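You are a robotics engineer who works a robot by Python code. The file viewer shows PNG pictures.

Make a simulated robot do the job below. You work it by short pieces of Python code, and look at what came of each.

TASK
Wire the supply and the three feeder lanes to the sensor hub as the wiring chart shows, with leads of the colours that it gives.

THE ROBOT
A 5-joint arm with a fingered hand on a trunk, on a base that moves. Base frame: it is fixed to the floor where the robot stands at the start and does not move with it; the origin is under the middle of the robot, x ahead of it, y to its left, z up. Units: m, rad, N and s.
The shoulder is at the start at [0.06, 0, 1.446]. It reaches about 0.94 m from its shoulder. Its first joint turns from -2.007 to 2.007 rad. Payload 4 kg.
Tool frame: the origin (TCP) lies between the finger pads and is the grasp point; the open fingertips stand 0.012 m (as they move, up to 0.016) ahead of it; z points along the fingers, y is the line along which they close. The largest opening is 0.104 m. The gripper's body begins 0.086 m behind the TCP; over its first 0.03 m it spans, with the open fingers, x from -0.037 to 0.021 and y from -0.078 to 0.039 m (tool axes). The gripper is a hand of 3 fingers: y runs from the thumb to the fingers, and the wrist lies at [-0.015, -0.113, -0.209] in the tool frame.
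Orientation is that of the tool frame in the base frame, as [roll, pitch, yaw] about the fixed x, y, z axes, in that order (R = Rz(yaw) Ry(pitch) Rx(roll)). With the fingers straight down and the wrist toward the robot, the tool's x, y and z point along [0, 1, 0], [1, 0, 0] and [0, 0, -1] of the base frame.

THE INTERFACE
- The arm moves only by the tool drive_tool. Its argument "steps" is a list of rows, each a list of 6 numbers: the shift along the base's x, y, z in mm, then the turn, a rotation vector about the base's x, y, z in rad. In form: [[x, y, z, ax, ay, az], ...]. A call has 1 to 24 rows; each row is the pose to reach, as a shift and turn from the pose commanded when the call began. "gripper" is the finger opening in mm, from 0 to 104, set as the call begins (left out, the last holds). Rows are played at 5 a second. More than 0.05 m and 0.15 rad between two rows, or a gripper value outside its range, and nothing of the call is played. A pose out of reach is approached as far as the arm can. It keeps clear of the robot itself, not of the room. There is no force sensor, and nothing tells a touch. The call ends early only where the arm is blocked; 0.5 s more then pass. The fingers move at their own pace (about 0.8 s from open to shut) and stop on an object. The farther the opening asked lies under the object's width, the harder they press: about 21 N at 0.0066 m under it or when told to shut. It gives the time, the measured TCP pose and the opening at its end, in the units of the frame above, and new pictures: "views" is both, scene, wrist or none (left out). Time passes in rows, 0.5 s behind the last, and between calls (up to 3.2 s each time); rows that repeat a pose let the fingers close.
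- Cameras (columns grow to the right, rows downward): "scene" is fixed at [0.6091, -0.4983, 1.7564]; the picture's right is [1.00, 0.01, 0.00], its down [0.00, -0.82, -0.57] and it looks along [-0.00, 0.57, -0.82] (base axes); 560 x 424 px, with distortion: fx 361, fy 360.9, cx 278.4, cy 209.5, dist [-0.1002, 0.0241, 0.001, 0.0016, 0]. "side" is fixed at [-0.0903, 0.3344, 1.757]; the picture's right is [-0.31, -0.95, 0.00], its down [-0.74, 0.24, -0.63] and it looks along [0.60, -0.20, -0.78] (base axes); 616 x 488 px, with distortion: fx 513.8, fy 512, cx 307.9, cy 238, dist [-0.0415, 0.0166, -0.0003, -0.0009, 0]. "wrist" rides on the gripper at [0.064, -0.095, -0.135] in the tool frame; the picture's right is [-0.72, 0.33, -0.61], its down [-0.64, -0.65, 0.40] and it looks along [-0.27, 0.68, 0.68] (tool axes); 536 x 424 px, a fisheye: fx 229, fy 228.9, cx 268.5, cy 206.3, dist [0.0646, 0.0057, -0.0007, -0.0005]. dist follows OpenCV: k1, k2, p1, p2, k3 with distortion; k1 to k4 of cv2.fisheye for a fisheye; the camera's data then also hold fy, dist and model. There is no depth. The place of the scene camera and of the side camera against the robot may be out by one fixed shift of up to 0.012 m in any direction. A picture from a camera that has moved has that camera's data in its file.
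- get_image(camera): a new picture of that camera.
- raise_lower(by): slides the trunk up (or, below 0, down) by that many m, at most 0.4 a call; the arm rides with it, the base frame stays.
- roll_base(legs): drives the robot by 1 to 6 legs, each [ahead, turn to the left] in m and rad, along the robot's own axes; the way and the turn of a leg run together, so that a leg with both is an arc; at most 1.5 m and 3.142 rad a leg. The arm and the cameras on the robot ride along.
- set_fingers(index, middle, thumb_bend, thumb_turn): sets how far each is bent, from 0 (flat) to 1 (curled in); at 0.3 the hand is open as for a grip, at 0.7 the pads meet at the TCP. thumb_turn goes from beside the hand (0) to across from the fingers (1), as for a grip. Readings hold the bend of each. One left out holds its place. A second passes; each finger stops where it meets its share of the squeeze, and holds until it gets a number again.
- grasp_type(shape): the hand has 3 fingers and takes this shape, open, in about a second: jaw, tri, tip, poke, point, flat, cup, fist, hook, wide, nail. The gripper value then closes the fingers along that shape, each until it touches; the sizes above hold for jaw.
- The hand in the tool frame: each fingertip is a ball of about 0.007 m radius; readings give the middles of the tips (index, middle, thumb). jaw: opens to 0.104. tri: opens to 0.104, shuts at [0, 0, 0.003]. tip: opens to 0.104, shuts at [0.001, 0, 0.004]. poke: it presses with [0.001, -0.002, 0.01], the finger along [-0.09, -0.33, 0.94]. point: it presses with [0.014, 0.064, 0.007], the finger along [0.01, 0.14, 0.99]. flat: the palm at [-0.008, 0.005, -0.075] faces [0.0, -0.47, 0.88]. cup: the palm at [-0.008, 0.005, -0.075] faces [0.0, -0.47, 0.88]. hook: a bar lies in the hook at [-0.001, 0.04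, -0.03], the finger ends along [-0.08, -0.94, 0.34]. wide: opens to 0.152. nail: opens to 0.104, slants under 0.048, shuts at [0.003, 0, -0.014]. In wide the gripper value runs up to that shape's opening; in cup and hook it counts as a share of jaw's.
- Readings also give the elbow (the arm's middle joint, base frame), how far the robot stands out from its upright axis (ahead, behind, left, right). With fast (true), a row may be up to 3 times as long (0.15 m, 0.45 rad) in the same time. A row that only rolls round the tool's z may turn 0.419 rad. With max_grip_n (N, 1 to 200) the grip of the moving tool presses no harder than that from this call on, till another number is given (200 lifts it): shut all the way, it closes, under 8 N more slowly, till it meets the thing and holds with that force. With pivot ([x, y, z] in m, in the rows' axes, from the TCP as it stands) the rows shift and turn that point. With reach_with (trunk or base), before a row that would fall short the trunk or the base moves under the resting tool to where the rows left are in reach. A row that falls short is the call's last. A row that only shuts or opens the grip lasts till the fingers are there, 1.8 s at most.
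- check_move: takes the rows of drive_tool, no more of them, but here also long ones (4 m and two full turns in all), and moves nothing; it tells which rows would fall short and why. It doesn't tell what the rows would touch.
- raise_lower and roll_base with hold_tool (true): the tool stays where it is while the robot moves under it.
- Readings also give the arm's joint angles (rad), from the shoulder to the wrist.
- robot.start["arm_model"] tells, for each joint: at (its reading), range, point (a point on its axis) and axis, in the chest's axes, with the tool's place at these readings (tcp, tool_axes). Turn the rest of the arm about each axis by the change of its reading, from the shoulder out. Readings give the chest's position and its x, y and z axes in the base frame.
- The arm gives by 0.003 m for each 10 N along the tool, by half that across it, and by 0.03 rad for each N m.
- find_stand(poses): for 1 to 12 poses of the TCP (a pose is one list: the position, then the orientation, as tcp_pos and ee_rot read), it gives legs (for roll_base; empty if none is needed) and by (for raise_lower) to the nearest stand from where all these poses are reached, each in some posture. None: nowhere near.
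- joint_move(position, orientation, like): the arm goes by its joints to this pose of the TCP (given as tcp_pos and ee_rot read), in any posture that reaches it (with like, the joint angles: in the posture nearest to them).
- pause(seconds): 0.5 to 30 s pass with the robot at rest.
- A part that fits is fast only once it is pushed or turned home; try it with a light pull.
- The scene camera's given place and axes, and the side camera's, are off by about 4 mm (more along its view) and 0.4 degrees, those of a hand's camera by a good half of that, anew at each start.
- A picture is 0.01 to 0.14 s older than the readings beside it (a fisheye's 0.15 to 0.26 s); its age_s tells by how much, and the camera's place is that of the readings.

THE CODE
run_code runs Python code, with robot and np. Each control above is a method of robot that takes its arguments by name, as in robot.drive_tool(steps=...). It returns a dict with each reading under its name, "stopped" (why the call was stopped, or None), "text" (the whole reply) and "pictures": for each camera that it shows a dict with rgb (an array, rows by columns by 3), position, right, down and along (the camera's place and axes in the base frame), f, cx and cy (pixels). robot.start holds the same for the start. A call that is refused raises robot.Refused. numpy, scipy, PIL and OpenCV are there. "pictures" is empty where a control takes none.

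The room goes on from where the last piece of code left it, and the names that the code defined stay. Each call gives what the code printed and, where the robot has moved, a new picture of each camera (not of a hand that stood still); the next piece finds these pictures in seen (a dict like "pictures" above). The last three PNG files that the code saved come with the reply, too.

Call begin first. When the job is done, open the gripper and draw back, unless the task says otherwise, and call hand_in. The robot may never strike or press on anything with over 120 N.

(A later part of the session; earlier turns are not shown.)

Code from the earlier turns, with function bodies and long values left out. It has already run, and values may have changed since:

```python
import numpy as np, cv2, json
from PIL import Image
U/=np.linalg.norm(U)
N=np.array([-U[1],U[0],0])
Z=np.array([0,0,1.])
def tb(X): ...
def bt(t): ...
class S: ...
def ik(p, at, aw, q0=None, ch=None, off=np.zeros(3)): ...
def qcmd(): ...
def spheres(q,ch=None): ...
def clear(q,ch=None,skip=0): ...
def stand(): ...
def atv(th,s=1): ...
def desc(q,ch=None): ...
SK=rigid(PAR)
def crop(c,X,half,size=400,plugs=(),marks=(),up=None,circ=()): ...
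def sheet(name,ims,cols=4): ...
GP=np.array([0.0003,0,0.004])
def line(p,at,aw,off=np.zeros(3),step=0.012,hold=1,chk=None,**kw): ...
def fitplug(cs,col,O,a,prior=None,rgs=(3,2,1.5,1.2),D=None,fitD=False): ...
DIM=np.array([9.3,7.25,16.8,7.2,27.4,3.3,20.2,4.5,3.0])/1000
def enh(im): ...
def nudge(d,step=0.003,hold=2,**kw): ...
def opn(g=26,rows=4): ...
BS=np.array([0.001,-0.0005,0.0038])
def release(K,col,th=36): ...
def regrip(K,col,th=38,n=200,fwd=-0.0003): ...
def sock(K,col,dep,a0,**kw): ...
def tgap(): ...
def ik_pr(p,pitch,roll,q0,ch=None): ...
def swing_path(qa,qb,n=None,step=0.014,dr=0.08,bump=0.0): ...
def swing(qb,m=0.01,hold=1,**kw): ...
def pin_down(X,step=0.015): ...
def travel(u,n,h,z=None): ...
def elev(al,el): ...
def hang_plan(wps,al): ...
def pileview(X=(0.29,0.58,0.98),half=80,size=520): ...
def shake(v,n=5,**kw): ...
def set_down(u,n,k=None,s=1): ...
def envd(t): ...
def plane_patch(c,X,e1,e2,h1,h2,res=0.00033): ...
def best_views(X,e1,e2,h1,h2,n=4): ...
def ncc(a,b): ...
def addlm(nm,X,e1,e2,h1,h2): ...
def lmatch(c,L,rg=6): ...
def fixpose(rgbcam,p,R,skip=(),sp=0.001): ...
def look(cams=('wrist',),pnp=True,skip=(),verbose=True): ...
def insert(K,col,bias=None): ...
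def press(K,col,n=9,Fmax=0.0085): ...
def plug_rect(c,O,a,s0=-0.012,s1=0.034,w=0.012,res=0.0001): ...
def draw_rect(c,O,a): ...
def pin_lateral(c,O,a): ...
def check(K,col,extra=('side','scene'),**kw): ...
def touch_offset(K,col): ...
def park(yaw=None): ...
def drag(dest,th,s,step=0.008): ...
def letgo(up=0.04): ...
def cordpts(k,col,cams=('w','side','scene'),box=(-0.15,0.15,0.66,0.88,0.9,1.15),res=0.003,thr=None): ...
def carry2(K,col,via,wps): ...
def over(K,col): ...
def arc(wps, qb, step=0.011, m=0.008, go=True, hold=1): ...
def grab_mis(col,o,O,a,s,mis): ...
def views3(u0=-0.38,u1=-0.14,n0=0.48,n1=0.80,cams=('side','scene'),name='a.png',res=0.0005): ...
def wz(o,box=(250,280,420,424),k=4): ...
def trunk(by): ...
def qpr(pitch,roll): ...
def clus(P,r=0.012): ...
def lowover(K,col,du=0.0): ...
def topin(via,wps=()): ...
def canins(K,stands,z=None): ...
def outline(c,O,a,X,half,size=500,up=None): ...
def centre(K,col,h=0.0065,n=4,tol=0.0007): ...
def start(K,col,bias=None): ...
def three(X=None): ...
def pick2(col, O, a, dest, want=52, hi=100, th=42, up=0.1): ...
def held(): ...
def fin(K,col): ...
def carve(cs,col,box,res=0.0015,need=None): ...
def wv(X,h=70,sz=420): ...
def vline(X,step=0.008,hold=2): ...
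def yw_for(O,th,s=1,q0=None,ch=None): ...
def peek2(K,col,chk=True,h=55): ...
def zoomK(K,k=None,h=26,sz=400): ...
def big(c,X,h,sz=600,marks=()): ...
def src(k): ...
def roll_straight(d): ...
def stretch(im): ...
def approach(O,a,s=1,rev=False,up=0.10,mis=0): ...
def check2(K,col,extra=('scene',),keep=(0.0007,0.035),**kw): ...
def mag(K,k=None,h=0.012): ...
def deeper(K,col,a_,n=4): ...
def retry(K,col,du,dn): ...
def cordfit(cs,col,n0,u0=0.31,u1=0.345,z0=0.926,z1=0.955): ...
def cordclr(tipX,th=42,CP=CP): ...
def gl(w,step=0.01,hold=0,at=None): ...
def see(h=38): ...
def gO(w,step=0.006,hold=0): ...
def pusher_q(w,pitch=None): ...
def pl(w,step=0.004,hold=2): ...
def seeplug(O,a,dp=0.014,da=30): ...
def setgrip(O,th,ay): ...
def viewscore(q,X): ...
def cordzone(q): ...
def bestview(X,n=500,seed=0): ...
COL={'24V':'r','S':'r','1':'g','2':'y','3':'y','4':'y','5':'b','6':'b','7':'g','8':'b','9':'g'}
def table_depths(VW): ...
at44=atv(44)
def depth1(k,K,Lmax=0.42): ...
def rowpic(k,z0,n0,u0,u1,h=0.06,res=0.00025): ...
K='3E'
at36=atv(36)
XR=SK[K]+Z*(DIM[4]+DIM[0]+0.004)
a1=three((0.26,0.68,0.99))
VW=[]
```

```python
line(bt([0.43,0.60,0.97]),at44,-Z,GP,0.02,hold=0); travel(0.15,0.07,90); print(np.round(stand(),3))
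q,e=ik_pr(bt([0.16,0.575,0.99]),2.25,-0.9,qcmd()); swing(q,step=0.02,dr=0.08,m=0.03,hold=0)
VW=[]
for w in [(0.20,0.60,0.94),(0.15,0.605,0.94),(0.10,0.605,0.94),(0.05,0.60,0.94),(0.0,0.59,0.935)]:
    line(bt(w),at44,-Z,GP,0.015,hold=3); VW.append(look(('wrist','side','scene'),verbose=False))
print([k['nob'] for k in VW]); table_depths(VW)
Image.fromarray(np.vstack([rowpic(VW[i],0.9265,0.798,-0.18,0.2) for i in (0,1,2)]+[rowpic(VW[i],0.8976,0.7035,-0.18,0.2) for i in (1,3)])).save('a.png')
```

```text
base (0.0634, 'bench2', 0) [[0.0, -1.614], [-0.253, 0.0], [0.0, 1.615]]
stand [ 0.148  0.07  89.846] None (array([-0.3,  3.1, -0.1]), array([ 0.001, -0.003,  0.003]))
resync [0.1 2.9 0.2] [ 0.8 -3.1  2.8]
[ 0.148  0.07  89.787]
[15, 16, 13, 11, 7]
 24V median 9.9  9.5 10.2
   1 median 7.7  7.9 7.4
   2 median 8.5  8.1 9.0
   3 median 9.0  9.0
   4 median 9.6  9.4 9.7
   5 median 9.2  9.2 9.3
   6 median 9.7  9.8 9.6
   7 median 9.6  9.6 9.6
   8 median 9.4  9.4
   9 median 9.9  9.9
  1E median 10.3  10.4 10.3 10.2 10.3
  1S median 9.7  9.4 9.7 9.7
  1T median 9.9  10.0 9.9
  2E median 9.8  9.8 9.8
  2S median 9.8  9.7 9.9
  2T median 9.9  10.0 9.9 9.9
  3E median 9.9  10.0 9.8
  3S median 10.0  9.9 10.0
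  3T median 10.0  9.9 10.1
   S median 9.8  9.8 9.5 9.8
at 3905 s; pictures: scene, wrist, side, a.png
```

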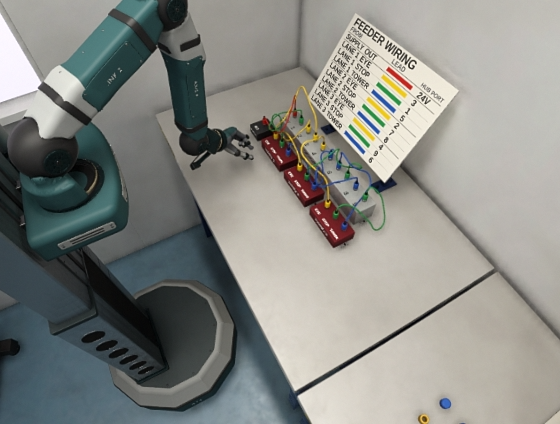

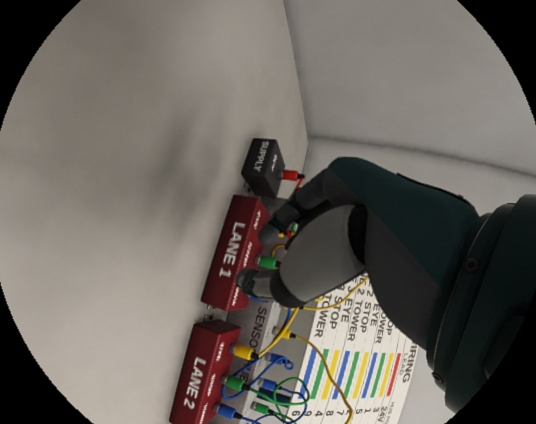

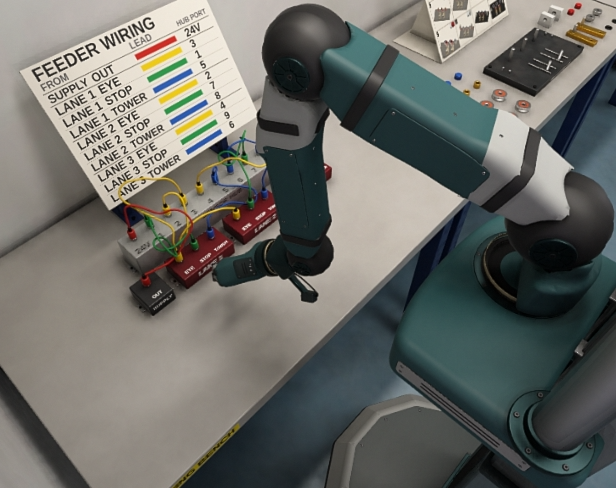

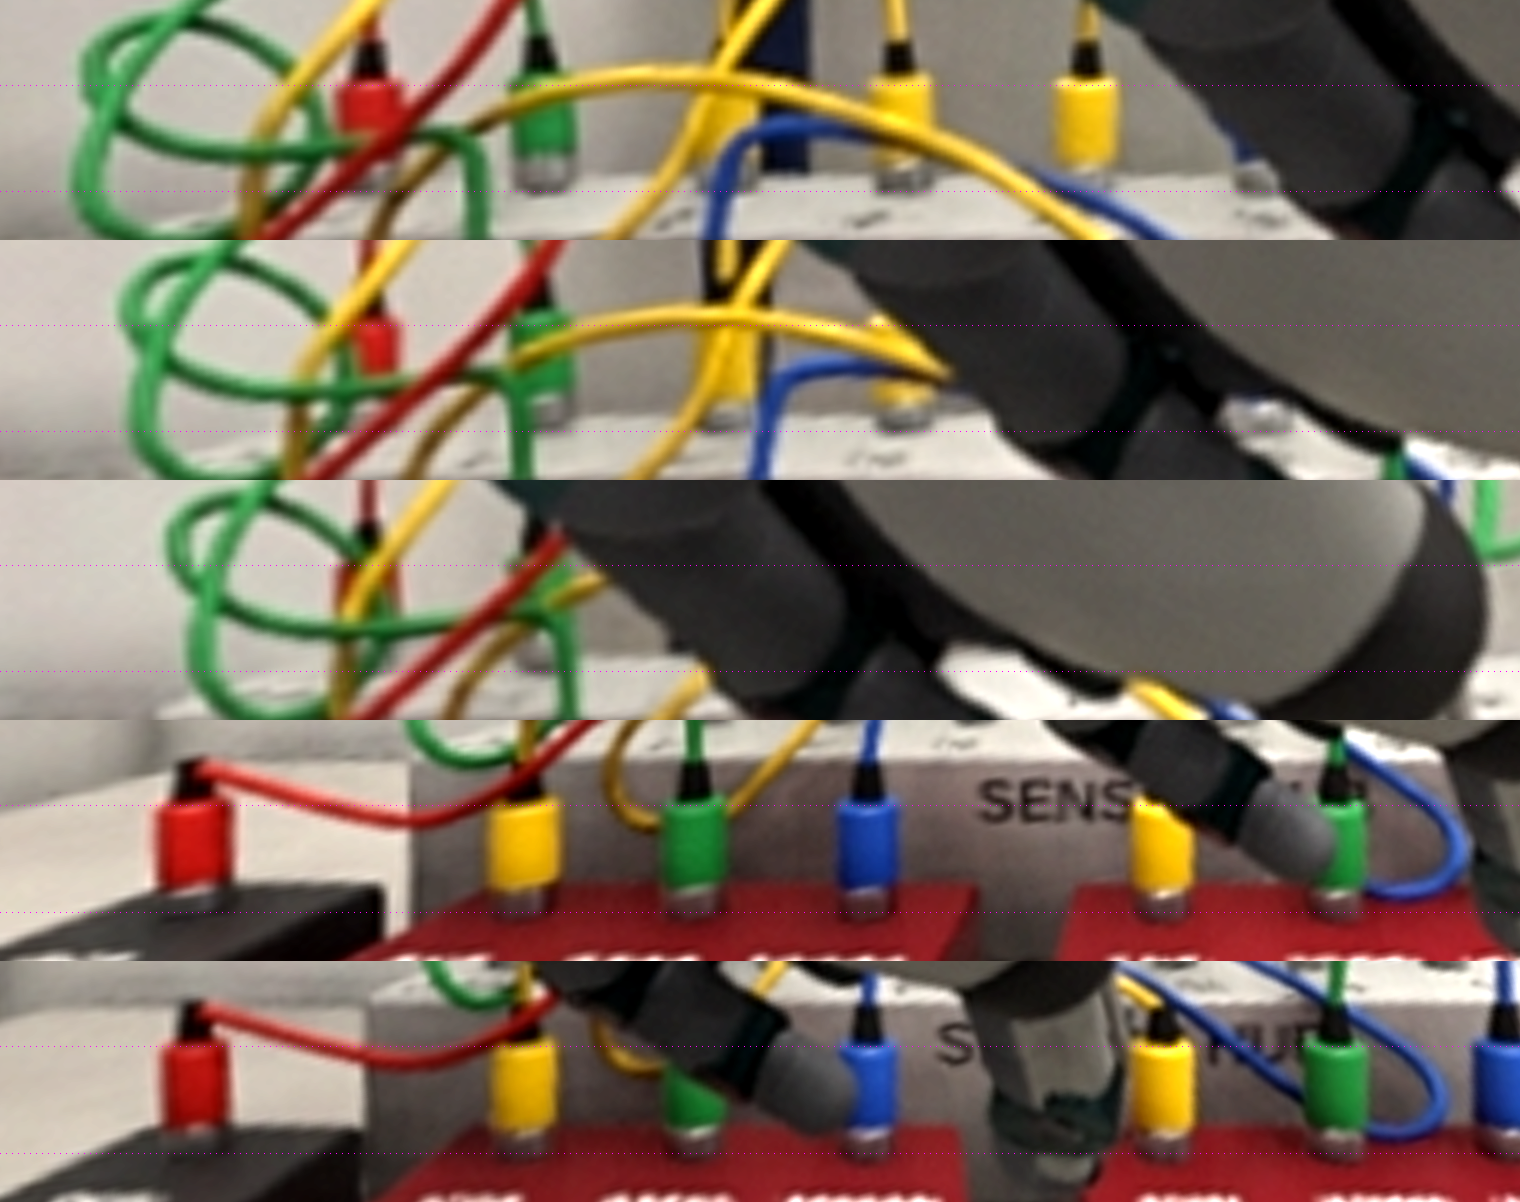

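```python
line(bt([0.05,0.56,1.0]),at44,-Z,GP,0.02,hold=0)
q,e=ik_pr(bt([0.12,0.60,1.13]),2.45,0.7,qcmd()); print(desc(q)); swing(q,step=0.02,dr=0.09,m=0.03,hold=3); V1=look(('wrist','side','scene'))
q,e=ik_pr(bt([0.25,0.58,1.10]),2.3,-0.7,qcmd()); print(desc(q)); swing(q,step=0.02,dr=0.09,m=0.03,hold=3); V2=look(('wrist','side','scene'))
cs=[V2['side'],V2['scene'],V1['w'],V2['w'],VW[0]['w']]
CPs={}
for col in 'rygb':
    P=carve(cs,col,(-0.16,0.20,0.62,0.86,0.93,1.12),0.002,need=4); c=[c for c in clus(P,0.011) if c[1]>2]; CPs[col]=np.array([x[0] for x in c]); print(col,[x[0] for x in c])
sheet('a.png',[enh(crop(c,bt([0.0,0.76,0.97]),h,560,up=Z)) for c,h in ((V2['side'],75),(V2['scene'],48),(V1['w'],120),(V2['w'],90))],2)
```

```text
q=[ 0.01  0.33  2.36 -0.24  0.7 ] psi=89 zaz=157 yaz=58 clr=(0.2157, 'plugs', 2)
q=[ 0.19  0.41  2.43 -0.55 -0.7 ] psi=79 zaz=25 yaz=110 clr=(0.2011, 'plugs', 2)
r [[-0.117, 0.702, 0.931], [-0.059, 0.774, 1.021], [-0.05, 0.764, 1.014], [-0.04, 0.751, 1.008], [-0.011, 0.728, 1.008], [-0.001, 0.711, 0.998]]
y [[-0.074, 0.794, 1.032], [-0.073, 0.808, 1.056], [-0.07, 0.787, 1.034], [-0.056, 0.757, 0.99], [-0.059, 0.767, 1.008], [-0.054, 0.807, 1.065], [-0.05, 0.753, 0.999], [-0.045, 0.742, 0.988], [-0.047, 0.702, 0.943], [-0.045, 0.711, 0.964], [-0.041, 0.737, 0.997], [-0.038, 0.719, 0.978], [-0.039, 0.73, 0.986], [-0.037, 0.805, 1.059], [-0.032, 0.716, 0.99], [-0.035, 0.729, 1.018], [-0.034, 0.731, 1.031], [-0.022, 0.708, 0.952], [-0.019, 0.802, 1.051], [-0.016, 0.717, 0.953], [-0.006, 0.804, 1.04], [-0.007, 0.684, 1.008], [-0.005, 0.833, 0.946], [0.001, 0.718, 0.961], [-0.003, 0.803, 0.94], [0.002, 0.795, 0.953], [-0.002, 0.675, 1.017], [0.005, 0.801, 0.973], [0.008, 0.739, 0.936], [0.006, 0.793, 0.941], [0.009, 0.802, 1.03], [0.008, 0.783, 0.96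], [0.007, 0.825, 0.951], [0.008, 0.664, 1.028], [0.013, 0.797, 0.983], [0.006, 0.806, 0.947], [0.013, 0.784, 0.971], [0.018, 0.733, 0.948], [0.014, 0.75, 0.946], [0.012, 0.81, 0.974], [0.022, 0.716, 0.963], [0.022, 0.802, 1.02], [0.023, 0.782, 0.988], [0.021, 0.756, 0.971], [0.025, 0.768, 0.978], [0.025, 0.755, 0.985], [0.032, 0.722, 0.956], [0.027, 0.768, 0.99], [0.034, 0.803, 1.003], [0.032, 0.841, 0.939], [0.037, 0.811, 0.991], [0.037, 0.826, 0.95], [0.041, 0.713, 0.965], [0.037, 0.792, 1.004], [0.044, 0.799, 0.945], [0.041, 0.8, 0.985], [0.044, 0.812, 0.936], [0.041, 0.81, 0.958], [0.039, 0.702, 1.085], [0.042, 0.828, 0.933], [0.045, 0.797, 0.965], [0.052, 0.72, 0.954], [0.048, 0.787, 0.955], [0.048, 0.773, 0.99], [0.051, 0.77, 0.983], [0.062, 0.711, 0.959], [0.074, 0.711, 0.952], [0.076, 0.704, 0.959], [0.091, 0.709, 0.945], [0.093, 0.717, 0.933], [0.091, 0.796, 0.946], [0.091, 0.807, 0.936], [0.093, 0.806, 0.952], [0.091, 0.784, 0.956], [0.095, 0.787, 0.994], [0.092, 0.798, 0.968], [0.095, 0.819, 0.933], [0.105, 0.701, 0.938], [0.108, 0.709, 0.931], [0.106, 0.777, 1.008], [0.106, 0.689, 0.949], [0.111, 0.691, 0.933], [0.12, 0.754, 1.026], [0.113, 0.77, 1.016], [0.115, 0.7, 0.93], [0.135, 0.737, 1.038], [0.141, 0.762, 1.012], [0.14, 0.724, 1.046], [0.147, 0.688, 1.052], [0.154, 0.678, 1.047], [0.161, 0.68, 1.037], [0.196, 0.68, 1.025], [0.198, 0.686, 1.018]]
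g [[-0.092, 0.723, 0.95], [-0.079, 0.709, 0.957], [-0.075, 0.718, 0.973], [-0.076, 0.7, 0.945], [-0.067, 0.699, 0.962], [-0.063, 0.691, 0.951], [-0.069, 0.724, 0.98], [-0.064, 0.699, 0.976], [-0.064, 0.731, 0.967], [-0.065, 0.747, 0.987], [-0.056, 0.702, 0.95], [-0.059, 0.689, 0.97], [-0.059, 0.701, 0.935], [-0.058, 0.732, 0.943], [-0.057, 0.679, 0.956], [-0.048, 0.806, 0.939], [-0.049, 0.718, 0.945], [-0.043, 0.797, 0.948], [-0.044, 0.795, 0.959], [-0.04, 0.704, 0.951], [-0.038, 0.786, 0.96], [-0.007, 0.704, 0.94], [0.136, 0.857, 1.028], [0.153, 0.696, 0.93], [0.157, 0.857, 1.028], [0.158, 0.705, 0.955], [0.159, 0.802, 0.986], [0.173, 0.791, 0.969], [0.167, 0.72, 0.973], [0.171, 0.791, 1.003], [0.183, 0.857, 1.028], [0.173, 0.744, 0.992], [0.174, 0.777, 1.007], [0.194, 0.856, 1.028]]
b [[0.038, 0.705, 0.942], [0.046, 0.71, 0.955], [0.106, 0.723, 0.938], [0.118, 0.722, 0.931], [0.127, 0.854, 1.0], [0.127, 0.782, 0.958], [0.133, 0.793, 0.96], [0.131, 0.767, 0.945], [0.14, 0.85, 1.004], [0.136, 0.801, 0.937], [0.136, 0.787, 0.968], [0.148, 0.855, 0.998], [0.152, 0.758, 0.934], [0.161, 0.851, 1.003], [0.17, 0.856, 0.998], [0.178, 0.848, 1.005], [0.188, 0.854, 1.0], [0.183, 0.797, 0.939], [0.193, 0.791, 1.008], [0.195, 0.848, 1.005], [0.196, 0.702, 0.936], [0.197, 0.707, 0.947], [0.198, 0.857, 0.996]]
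at 3916 s; pictures: scene, wrist, side, a.png
```

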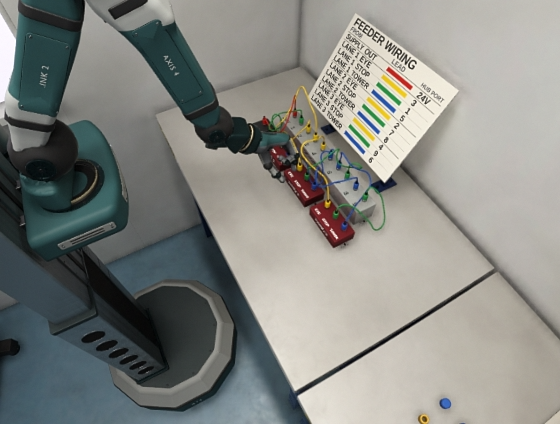

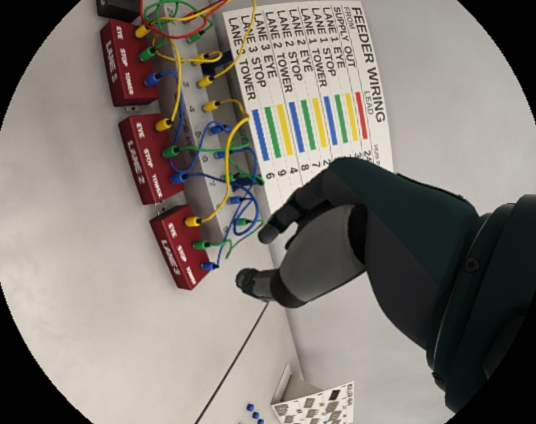

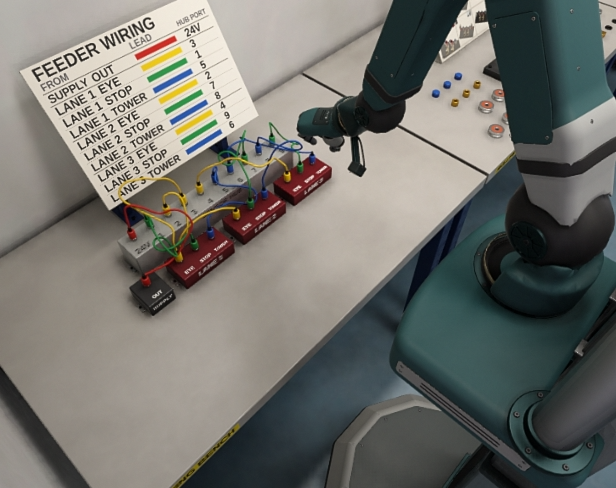

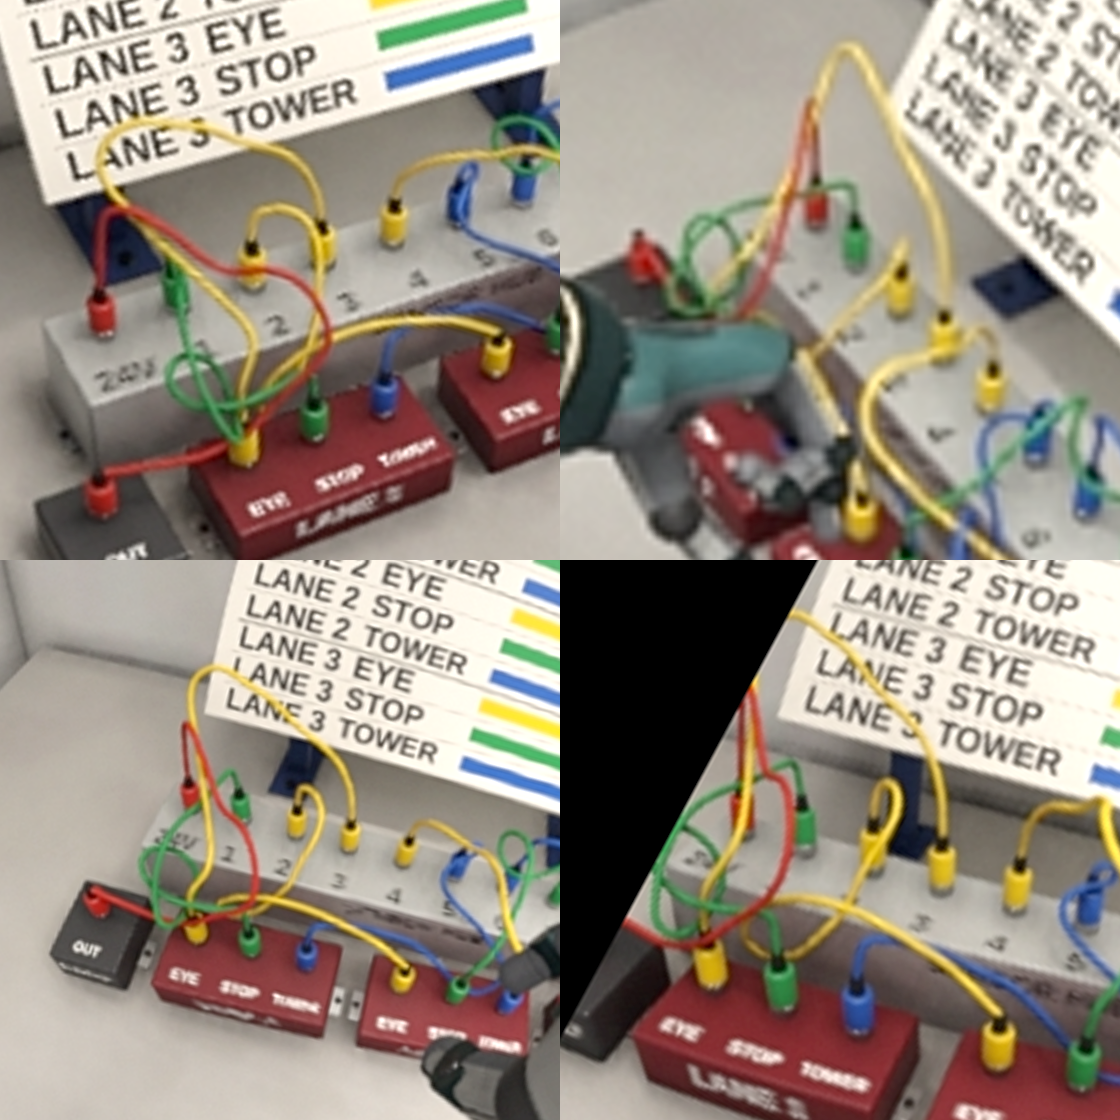

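```python
bad=[[0.039,0.702,1.085],[-0.007,0.684,1.008],[-0.002,0.675,1.017],[0.008,0.664,1.028],[-0.035,0.729,1.018],[-0.034,0.731,1.031],[-0.032,0.716,0.99]]
ALL=[(col,p) for col in CPs for p in CPs[col].tolist() if p not in bad and p[1]<0.84]+[('r',[0.003,0.70,0.985]),('r',[-0.025,0.74,1.008]),('r',[-0.075,0.79,1.025]),('r',[-0.088,0.797,1.0]),('y',[0.19,0.645,1.056]),('y',[0.17,0.66,1.058])]
CP=np.array([p for c,p in ALL])
def cclr(w,th=36,top=3):
    q,e=ik(bt(w),atv(th),-Z,qcmd(),None,GP); X,Rr=spheres(q); T=tb(X); D=np.linalg.norm(T[:,None]-CP[None],axis=2)-Rr[:,None]-0.002
    d=D.min(0); js=np.argsort(d)[:top]; print(w,'e%.0e'%e,'psi %.0f'%(90-np.degrees(q[0])),clear(q),[(int(d[j]*1000),ALL[j][0],int(D[:,j].argmin()),CP[j].tolist()) for j in js])
for w in [(0.09,0.62,1.0),(0.09,0.68,1.0),(0.09,0.72,1.0),(0.075,0.74,1.0),(0.06,0.76,1.01),(0.03,0.77,1.015),(0.0,0.78,1.015),(-0.03,0.79,1.01),(-0.04,0.795,0.99),(-0.044,0.798,0.967),(-0.044,0.798,0.947),(0.001,0.798,0.947),(0.046,0.798,0.947)]: cclr(w)
```

```text
(0.09, 0.62, 1.0) e1e-14 psi 99 (0.094, 'plugs', 0) [(72, 'y', 0, [0.106, 0.689, 0.949]), (73, 'y', 0, [0.076, 0.704, 0.959]), (81, 'y', 0, [0.062, 0.711, 0.959])]
(0.09, 0.68, 1.0) e7e-13 psi 98 (0.0676, 'plugs', 0) [(33, 'y', 0, [0.076, 0.704, 0.959]), (38, 'y', 0, [0.062, 0.711, 0.959]), (42, 'y', 0, [0.074, 0.711, 0.952])]
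(0.09, 0.72, 1.0) e4e-11 psi 98 (0.0605, 'plugs', 1) [(38, 'y', 7, [0.147, 0.688, 1.052]), (38, 'y', 2, [0.048, 0.773, 0.99]), (39, 'y', 0, [0.062, 0.711, 0.959])]
(0.075, 0.74, 1.0) e4e-10 psi 99 (0.0527, 'plugs', 0) [(18, 'y', 0, [0.048, 0.773, 0.99]), (18, 'y', 0, [0.051, 0.77, 0.983]), (24, 'y', 2, [0.027, 0.768, 0.99])]
(0.06, 0.76, 1.01) e4e-09 psi 100 (0.0473, 'plugs', 0) [(11, 'y', 0, [0.048, 0.773, 0.99]), (14, 'y', 0, [0.037, 0.792, 1.004]), (18, 'y', 0, [0.051, 0.77, 0.983])]
(0.03, 0.77, 1.015) e2e-08 psi 102 (0.0505, 'plugs', 0) [(12, 'y', 0, [0.022, 0.802, 1.02]), (12, 'y', 2, [0.009, 0.802, 1.03]), (13, 'y', 2, [-0.006, 0.804, 1.04])]
(0.0, 0.78, 1.015) e8e-14 psi 105 (0.0484, 'plugs', 0) [(0, 'y', 5, [-0.019, 0.802, 1.051]), (8, 'y', 5, [-0.037, 0.805, 1.059]), (11, 'y', 5, [-0.006, 0.804, 1.04])]
(-0.03, 0.79, 1.01) e2e-12 psi 107 (0.041, 'plugs', 0) [(0, 'y', 4, [-0.07, 0.787, 1.034]), (1, 'y', 2, [-0.074, 0.794, 1.032]), (3, 'r', 2, [-0.075, 0.79, 1.025])]
(-0.04, 0.795, 0.99) e1e-11 psi 108 (0.0229, 'plugs', 0) [(0, 'r', 4, [-0.075, 0.79, 1.025]), (0, 'y', 4, [-0.074, 0.794, 1.032]), (0, 'y', 9, [-0.07, 0.787, 1.034])]
(-0.044, 0.798, 0.967) e5e-11 psi 108 (0.0061, 'plugs', 0) [(-9, 'y', 9, [-0.07, 0.787, 1.034]), (-9, 'r', 4, [-0.088, 0.797, 1.0]), (-9, 'r', 9, [-0.075, 0.79, 1.025])]
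(-0.044, 0.798, 0.947) e1e-10 psi 108 (-0.0002, 'plugs', 2) [(-9, 'r', 8, [-0.025, 0.74, 1.008]), (-9, 'r', 9, [-0.075, 0.79, 1.025]), (-7, 'y', 8, [-0.041, 0.737, 0.997])]
(0.001, 0.798, 0.947) e9e-12 psi 104 (0.0009, 'plugs', 2) [(-10, 'r', 9, [-0.059, 0.774, 1.021]), (-10, 'r', 9, [-0.05, 0.764, 1.014]), (-6, 'y', 9, [-0.059, 0.767, 1.008])]
(0.046, 0.798, 0.947) e1e-12 psi 101 (0.0014, 'plugs', 0) [(-4, 'y', 9, [0.009, 0.802, 1.03]), (-2, 'y', 2, [0.012, 0.81, 0.974]), (-1, 'y', 4, [0.005, 0.801, 0.973])]
at 3916 s; pictures: none, as the robot has not moved
```

```python
q,e=ik(bt([0.11,0.60,1.01]),at44,-Z,qcmd(),None,GP); swing(q,step=0.02,dr=0.09,m=0.03,hold=0)
VW=[]; line(bt([0.105,0.66,0.99]),at44,-Z,GP,0.012,hold=0)
for w in [(0.115,0.715,0.985),(0.09,0.72,0.988),(0.07,0.735,0.995)]:
    cclr(w,44,2); line(bt(w),at44,-Z,GP,0.008,hold=3); VW.append(look(('wrist','side','scene'),verbose=False))
print([k['nob'] for k in VW]); table_depths(VW)
Image.fromarray(np.vstack([rowpic(VW[i],0.9265,0.798,-0.12,0.2,res=0.0002) for i in (0,1,2)])).save('a.png')
```

```text
(0.115, 0.715, 0.985) e5e-13 psi 96 (0.0471, 'plugs', 1) [(29, 'y', 7, [0.154, 0.678, 1.047]), (30, 'y', 7, [0.161, 0.68, 1.037])]
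(0.09, 0.72, 0.988) e5e-11 psi 98 (0.0485, 'plugs', 1) [(28, 'y', 0, [0.062, 0.711, 0.959]), (29, 'y', 0, [0.076, 0.704, 0.959])]
(0.07, 0.735, 0.995) e1e-09 psi 100 (0.053, 'plugs', 0) [(18, 'y', 0, [0.051, 0.77, 0.983]), (19, 'y', 2, [0.025, 0.755, 0.985])]
[14, 16, 15]
 24V median 9.9  9.6 9.9 10.0
   1 median 8.0  8.0 8.1 7.6
   2 median 8.9  8.7 8.9 9.0
   3 median 9.2  9.2
   4 median 9.4  9.4
   5 median 9.7  9.7
   6 median 9.9  9.7 10.0
   7 median 10.0  10.1 10.0 10.0
   8 median 9.8  9.8 9.6 9.9
   9 median 9.8  9.7 9.8
  1E median 10.1  10.1 10.3 9.7
  1S median 9.1  9.5 9.1 8.8
  1T median 9.1  9.5 9.1 9.0
  2E median 10.1  10.1 9.8 10.4
  2S median 9.7  9.8 9.6 9.7
  2T median 9.7  9.7 9.5 9.7
  3E median 10.0  10.0 10.0
   S median 9.3  9.5 9.2
at 3926 s; pictures: scene, wrist, side, a.png
```

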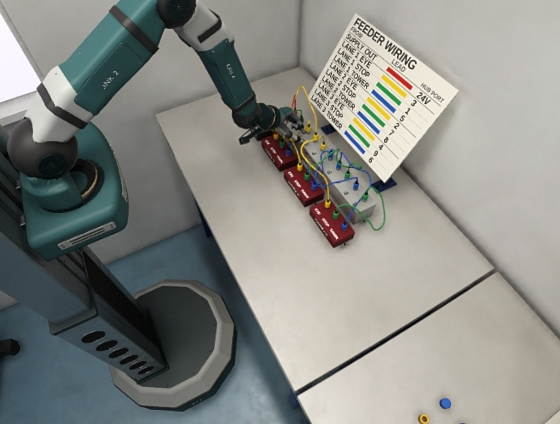

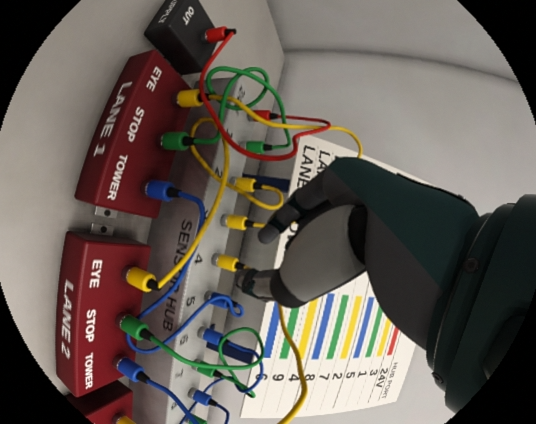

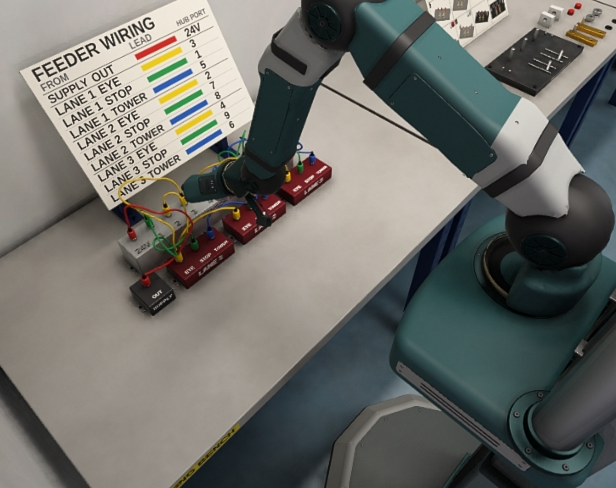

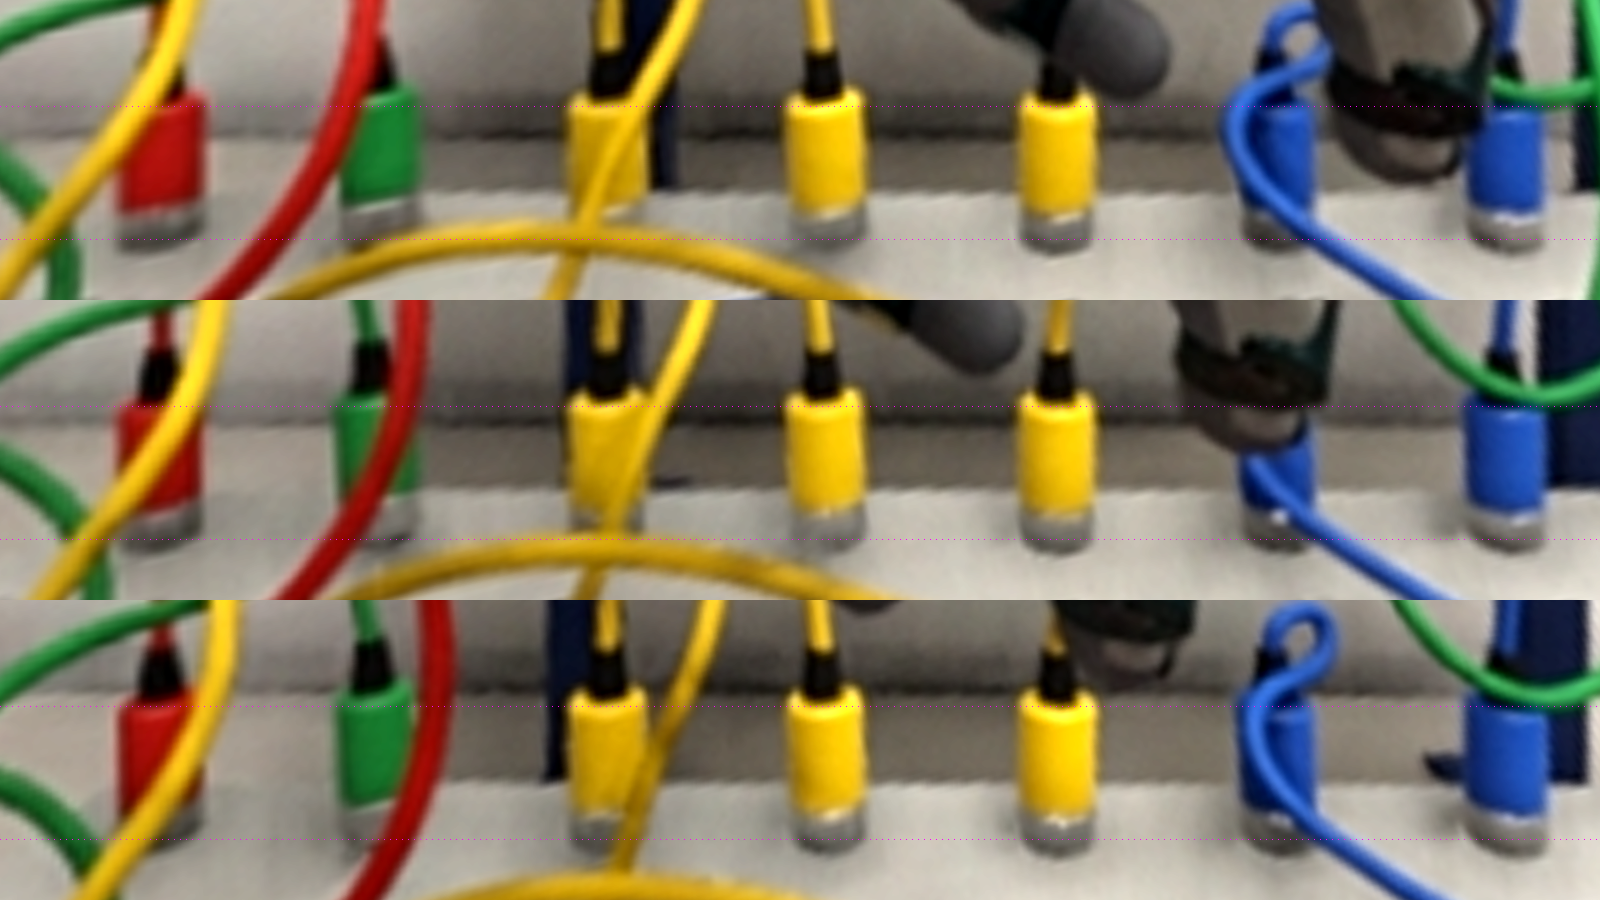

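```python
K='3'; S.K=K; XR=SK[K]+Z*(DIM[4]+DIM[0]+0.004)
line(XR+Z*0.03-N*0.03+U*0.02,at36,-Z,BS,0.008,hold=0); line(XR+Z*0.004-N*0.012+U*0.004,at36,-Z,BS,0.006,hold=0); line(XR,at36,-Z,BS,0.005,hold=2); print(desc(qcmd()))
S.ims=[]; sock(K,'y',0.009,-Z,rgs=(4,3,2,1.5,1.2)); sheet('a.png',mag(K,S.k,0.011),4); sheet('b.png',three((0.03,0.78,0.98)),3)
```

```text
q=[-0.18  1.08  1.57 -0.37 -0.88] psi=100 zaz=48 yaz=138 clr=(0.0183, 'plugs', 2)
 dep 9.2 lean -2,1 give -0.5 pnp 9 al 22.9 fw -1.5 gap 27
at 3932 s; pictures: scene, wrist, side, a.png, b.png
```

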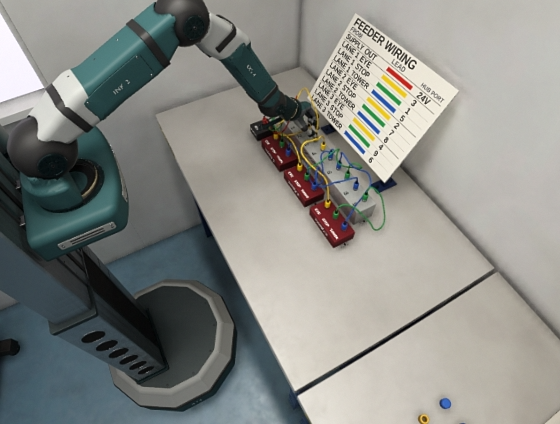

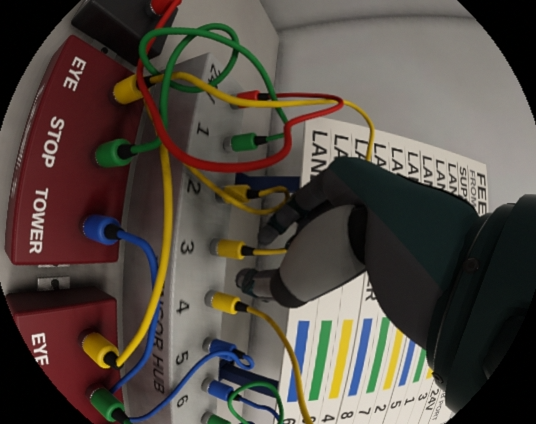

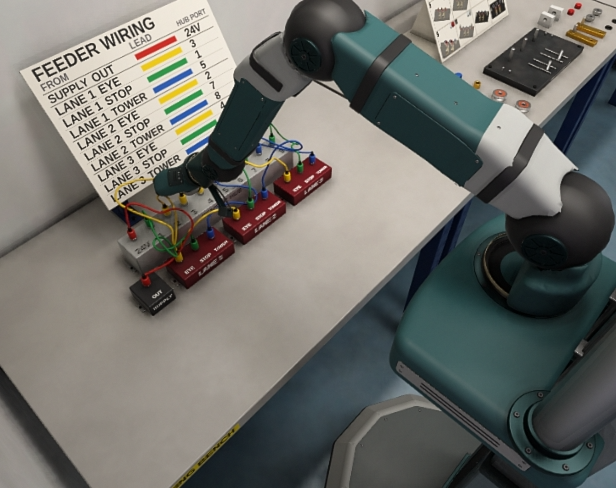

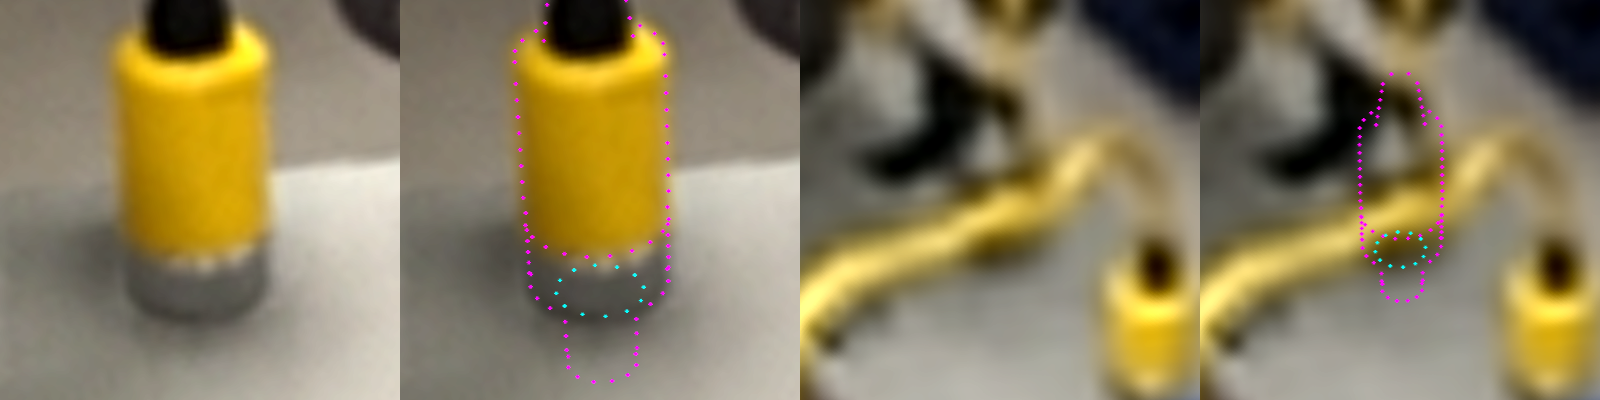

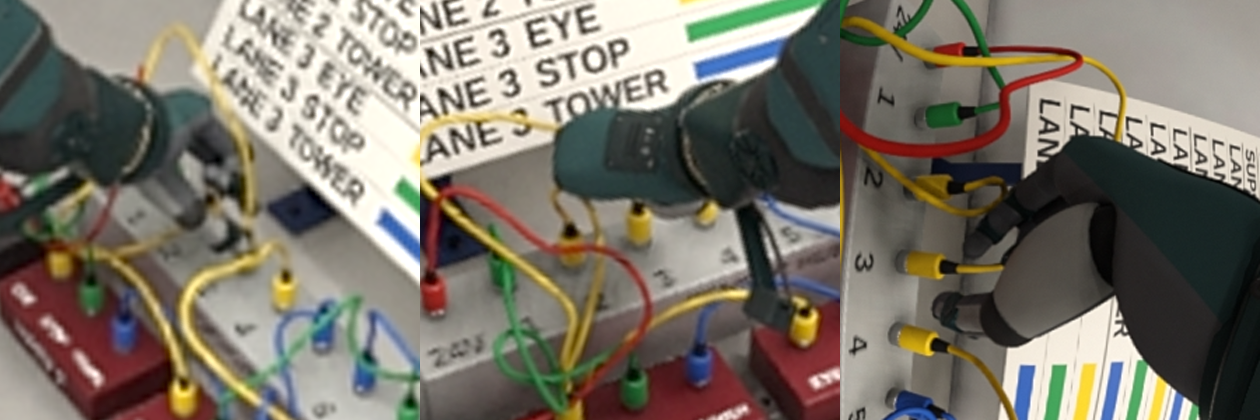

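```python
S.ims=[]
regrip(K,'y',th=36); press(K,'y'); release(K,'y'); print(S.dep)
sheet('a.png',mag(K,S.k,0.011)[:2]+[stretch(crop(S.k['w'],SK[k_]+Z*0.011,24,400,up=Z)) for k_ in ('2','4')],4)
```

```text
dep 9.3 lean -2,2 give -0.7 pnp 7 al 2.4 fw 0.9 gap 26
 dep 9.3 lean -2,2 give -0.5 pnp 7 al 3.0 fw -1.4 gap 26
shut gap 0.0055
 dep 9.6 lean 3,3 give -1.0 pnp 7 al 2.0 fw 1.1 gap 6
 dep 9.6 lean 6,2 give 0.3 pnp 6 al 1.5 fw 3.2 gap 1
 dep 9.4 lean 5,2 give 1.8 pnp 6 al 0.7 fw 3.2 gap 1
 dep 9.8 lean 4,2 give 3.3 pnp 6 al 1.0 fw 2.8 gap 1
 dep 9.7 lean 4,2 give 4.8 pnp 6 al 0.3 fw 3.2 gap 1
 dep 9.4 lean -0,1 give -1.1 pnp 9 al 23.2 fw 0.3 gap 26
0.009426385219568335
at 3954 s; pictures: scene, wrist, side, a.png
```

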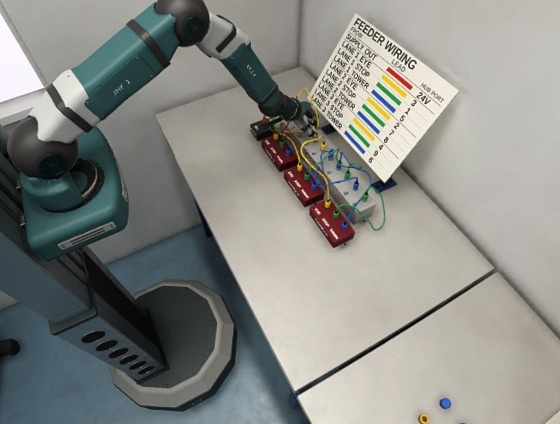

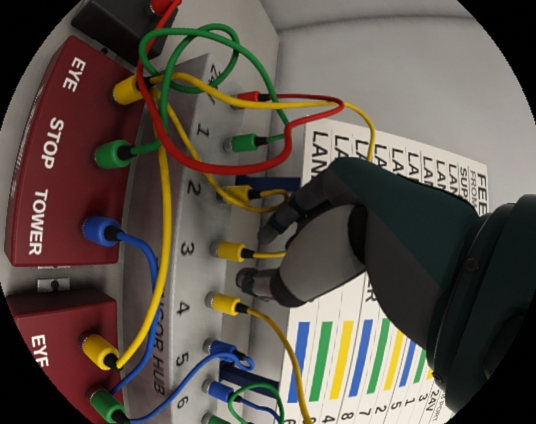

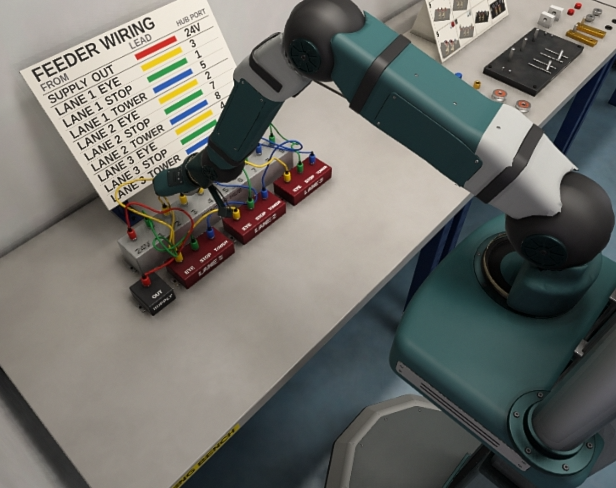

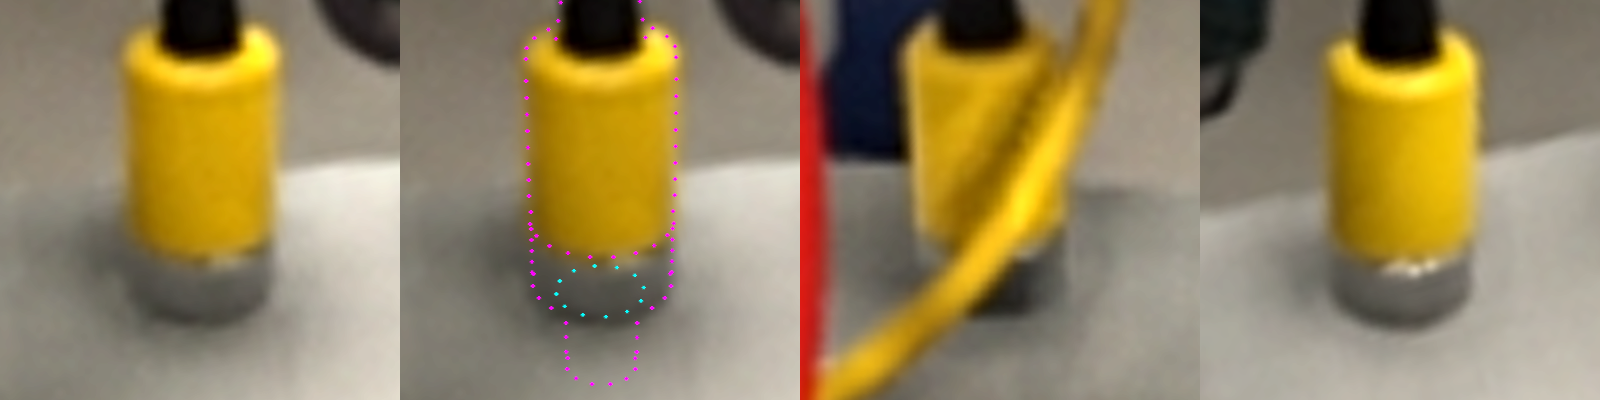

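```python
line(XR+Z*0.008-N*0.018+U*0.008,at36,-Z,BS,0.006,hold=0); line(XR+Z*0.025-N*0.035+U*0.025,at36,-Z,BS,0.008,hold=0); S.K=None
VW=[]
for w in [(0.085,0.745,0.985),(0.10,0.73,0.985)]:
    line(bt(w),at44,-Z,GP,0.008,hold=3); VW.append(look(('wrist','side','scene'),verbose=False))
def lean1(k,K):
    c=dict(k['w']); c['zmin']=SK[K][2]+0.0012; c['occ']=[]
    def pr(O_,a_):
        X=O_+a_*(SK[K][2]-O_[2])/a_[2]; return np.r_[(X-SK[K])[:2]/0.0004,(a_@N)/0.02]
    O_,a_=fitplug([c],COL[K],SK[K]+Z*(DIM[4]-0.009),-Z,pr,rgs=(3,2.5,2,1.5,1.2)); return '%s: %.1f/%+.0f°'%(K,(DIM[4]-(SK[K][2]-O_[2])/a_[2])*1000,np.degrees(-a_@U))
for k in VW: print([lean1(k,K_) for K_ in ('24V','1','2','3','4')])
Image.fromarray(np.vstack([rowpic(k,0.9265,0.798,-0.12,0.12,res=0.00016) for k in VW])).save('a.png')
```

```text
['24V: 9.7/-0°', '1: 8.0/-3°', '2: 8.2/-4°', '3: 9.1/+1°', '4: 9.7/+0°']
['24V: 9.8/-0°', '1: 8.4/-4°', '2: 8.1/-3°', '3: 9.0/+1°', '4: 9.5/+0°']
at 3960 s; pictures: scene, wrist, side, a.png
```

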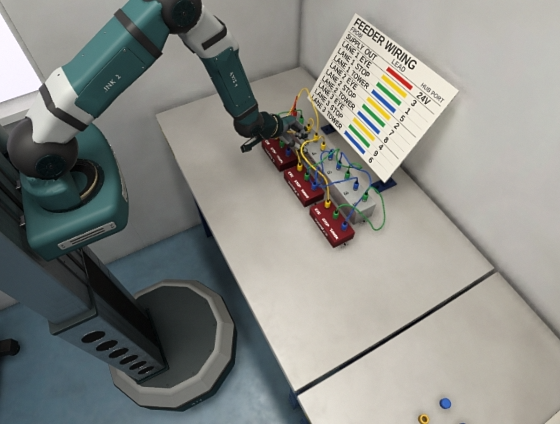

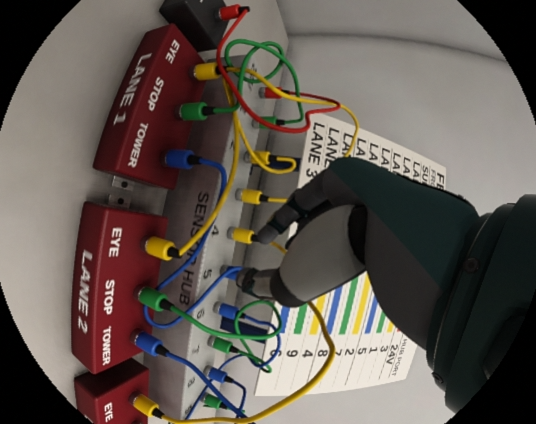

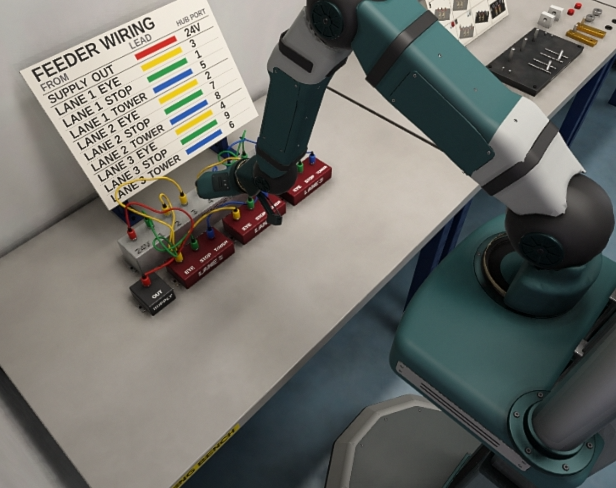

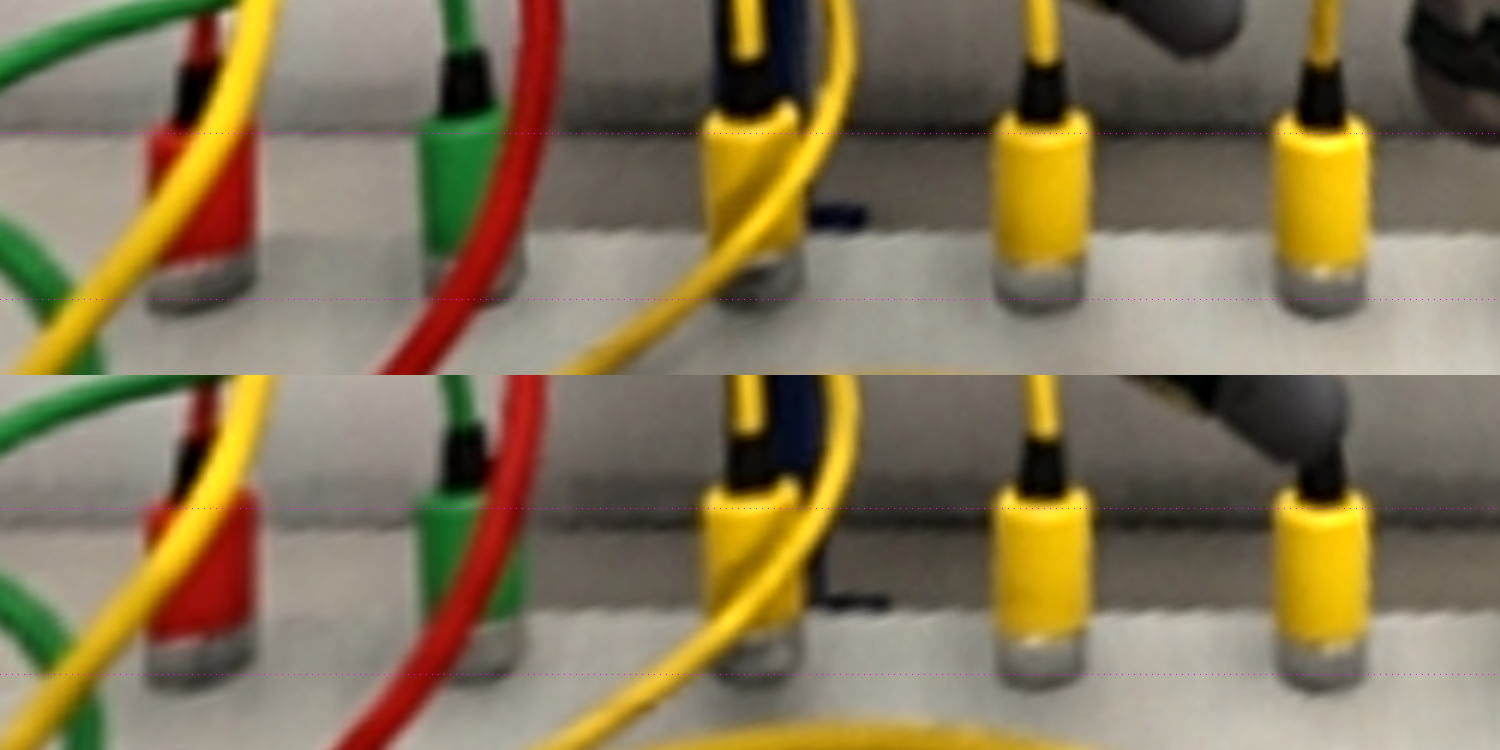

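```python
K='2'; S.K=K; XR=SK[K]+Z*(DIM[4]+DIM[0]+0.004); at32=atv(32); opn(23,2)
for w in [(0.055,0.75,1.008),(0.02,0.768,1.012),(0.002,0.785,1.0)]: line(bt(w),at36,-Z,BS,0.008,hold=0)
line(XR+Z*0.012-N*0.003,at32,-Z,BS,0.005,hold=0); line(XR,at32,-Z,BS,0.004,hold=2); print(desc(qcmd()))
S.ims=[]; sock(K,'y',0.0085,-Z,rgs=(4,3,2,1.5,1.2)); sheet('a.png',mag(K,S.k,0.011),4); sheet('b.png',three((-0.01,0.78,0.98)),3)
```

```text
q=[-0.24  1.09  1.5  -0.28 -0.8 ] psi=104 zaz=49 yaz=139 clr=(0.0195, 'plugs', 2)
 dep 8.9 lean -3,3 give -1.0 pnp 7 al 22.2 fw -0.8 gap 22
at 3970 s; pictures: scene, wrist, side, a.png, b.png
```

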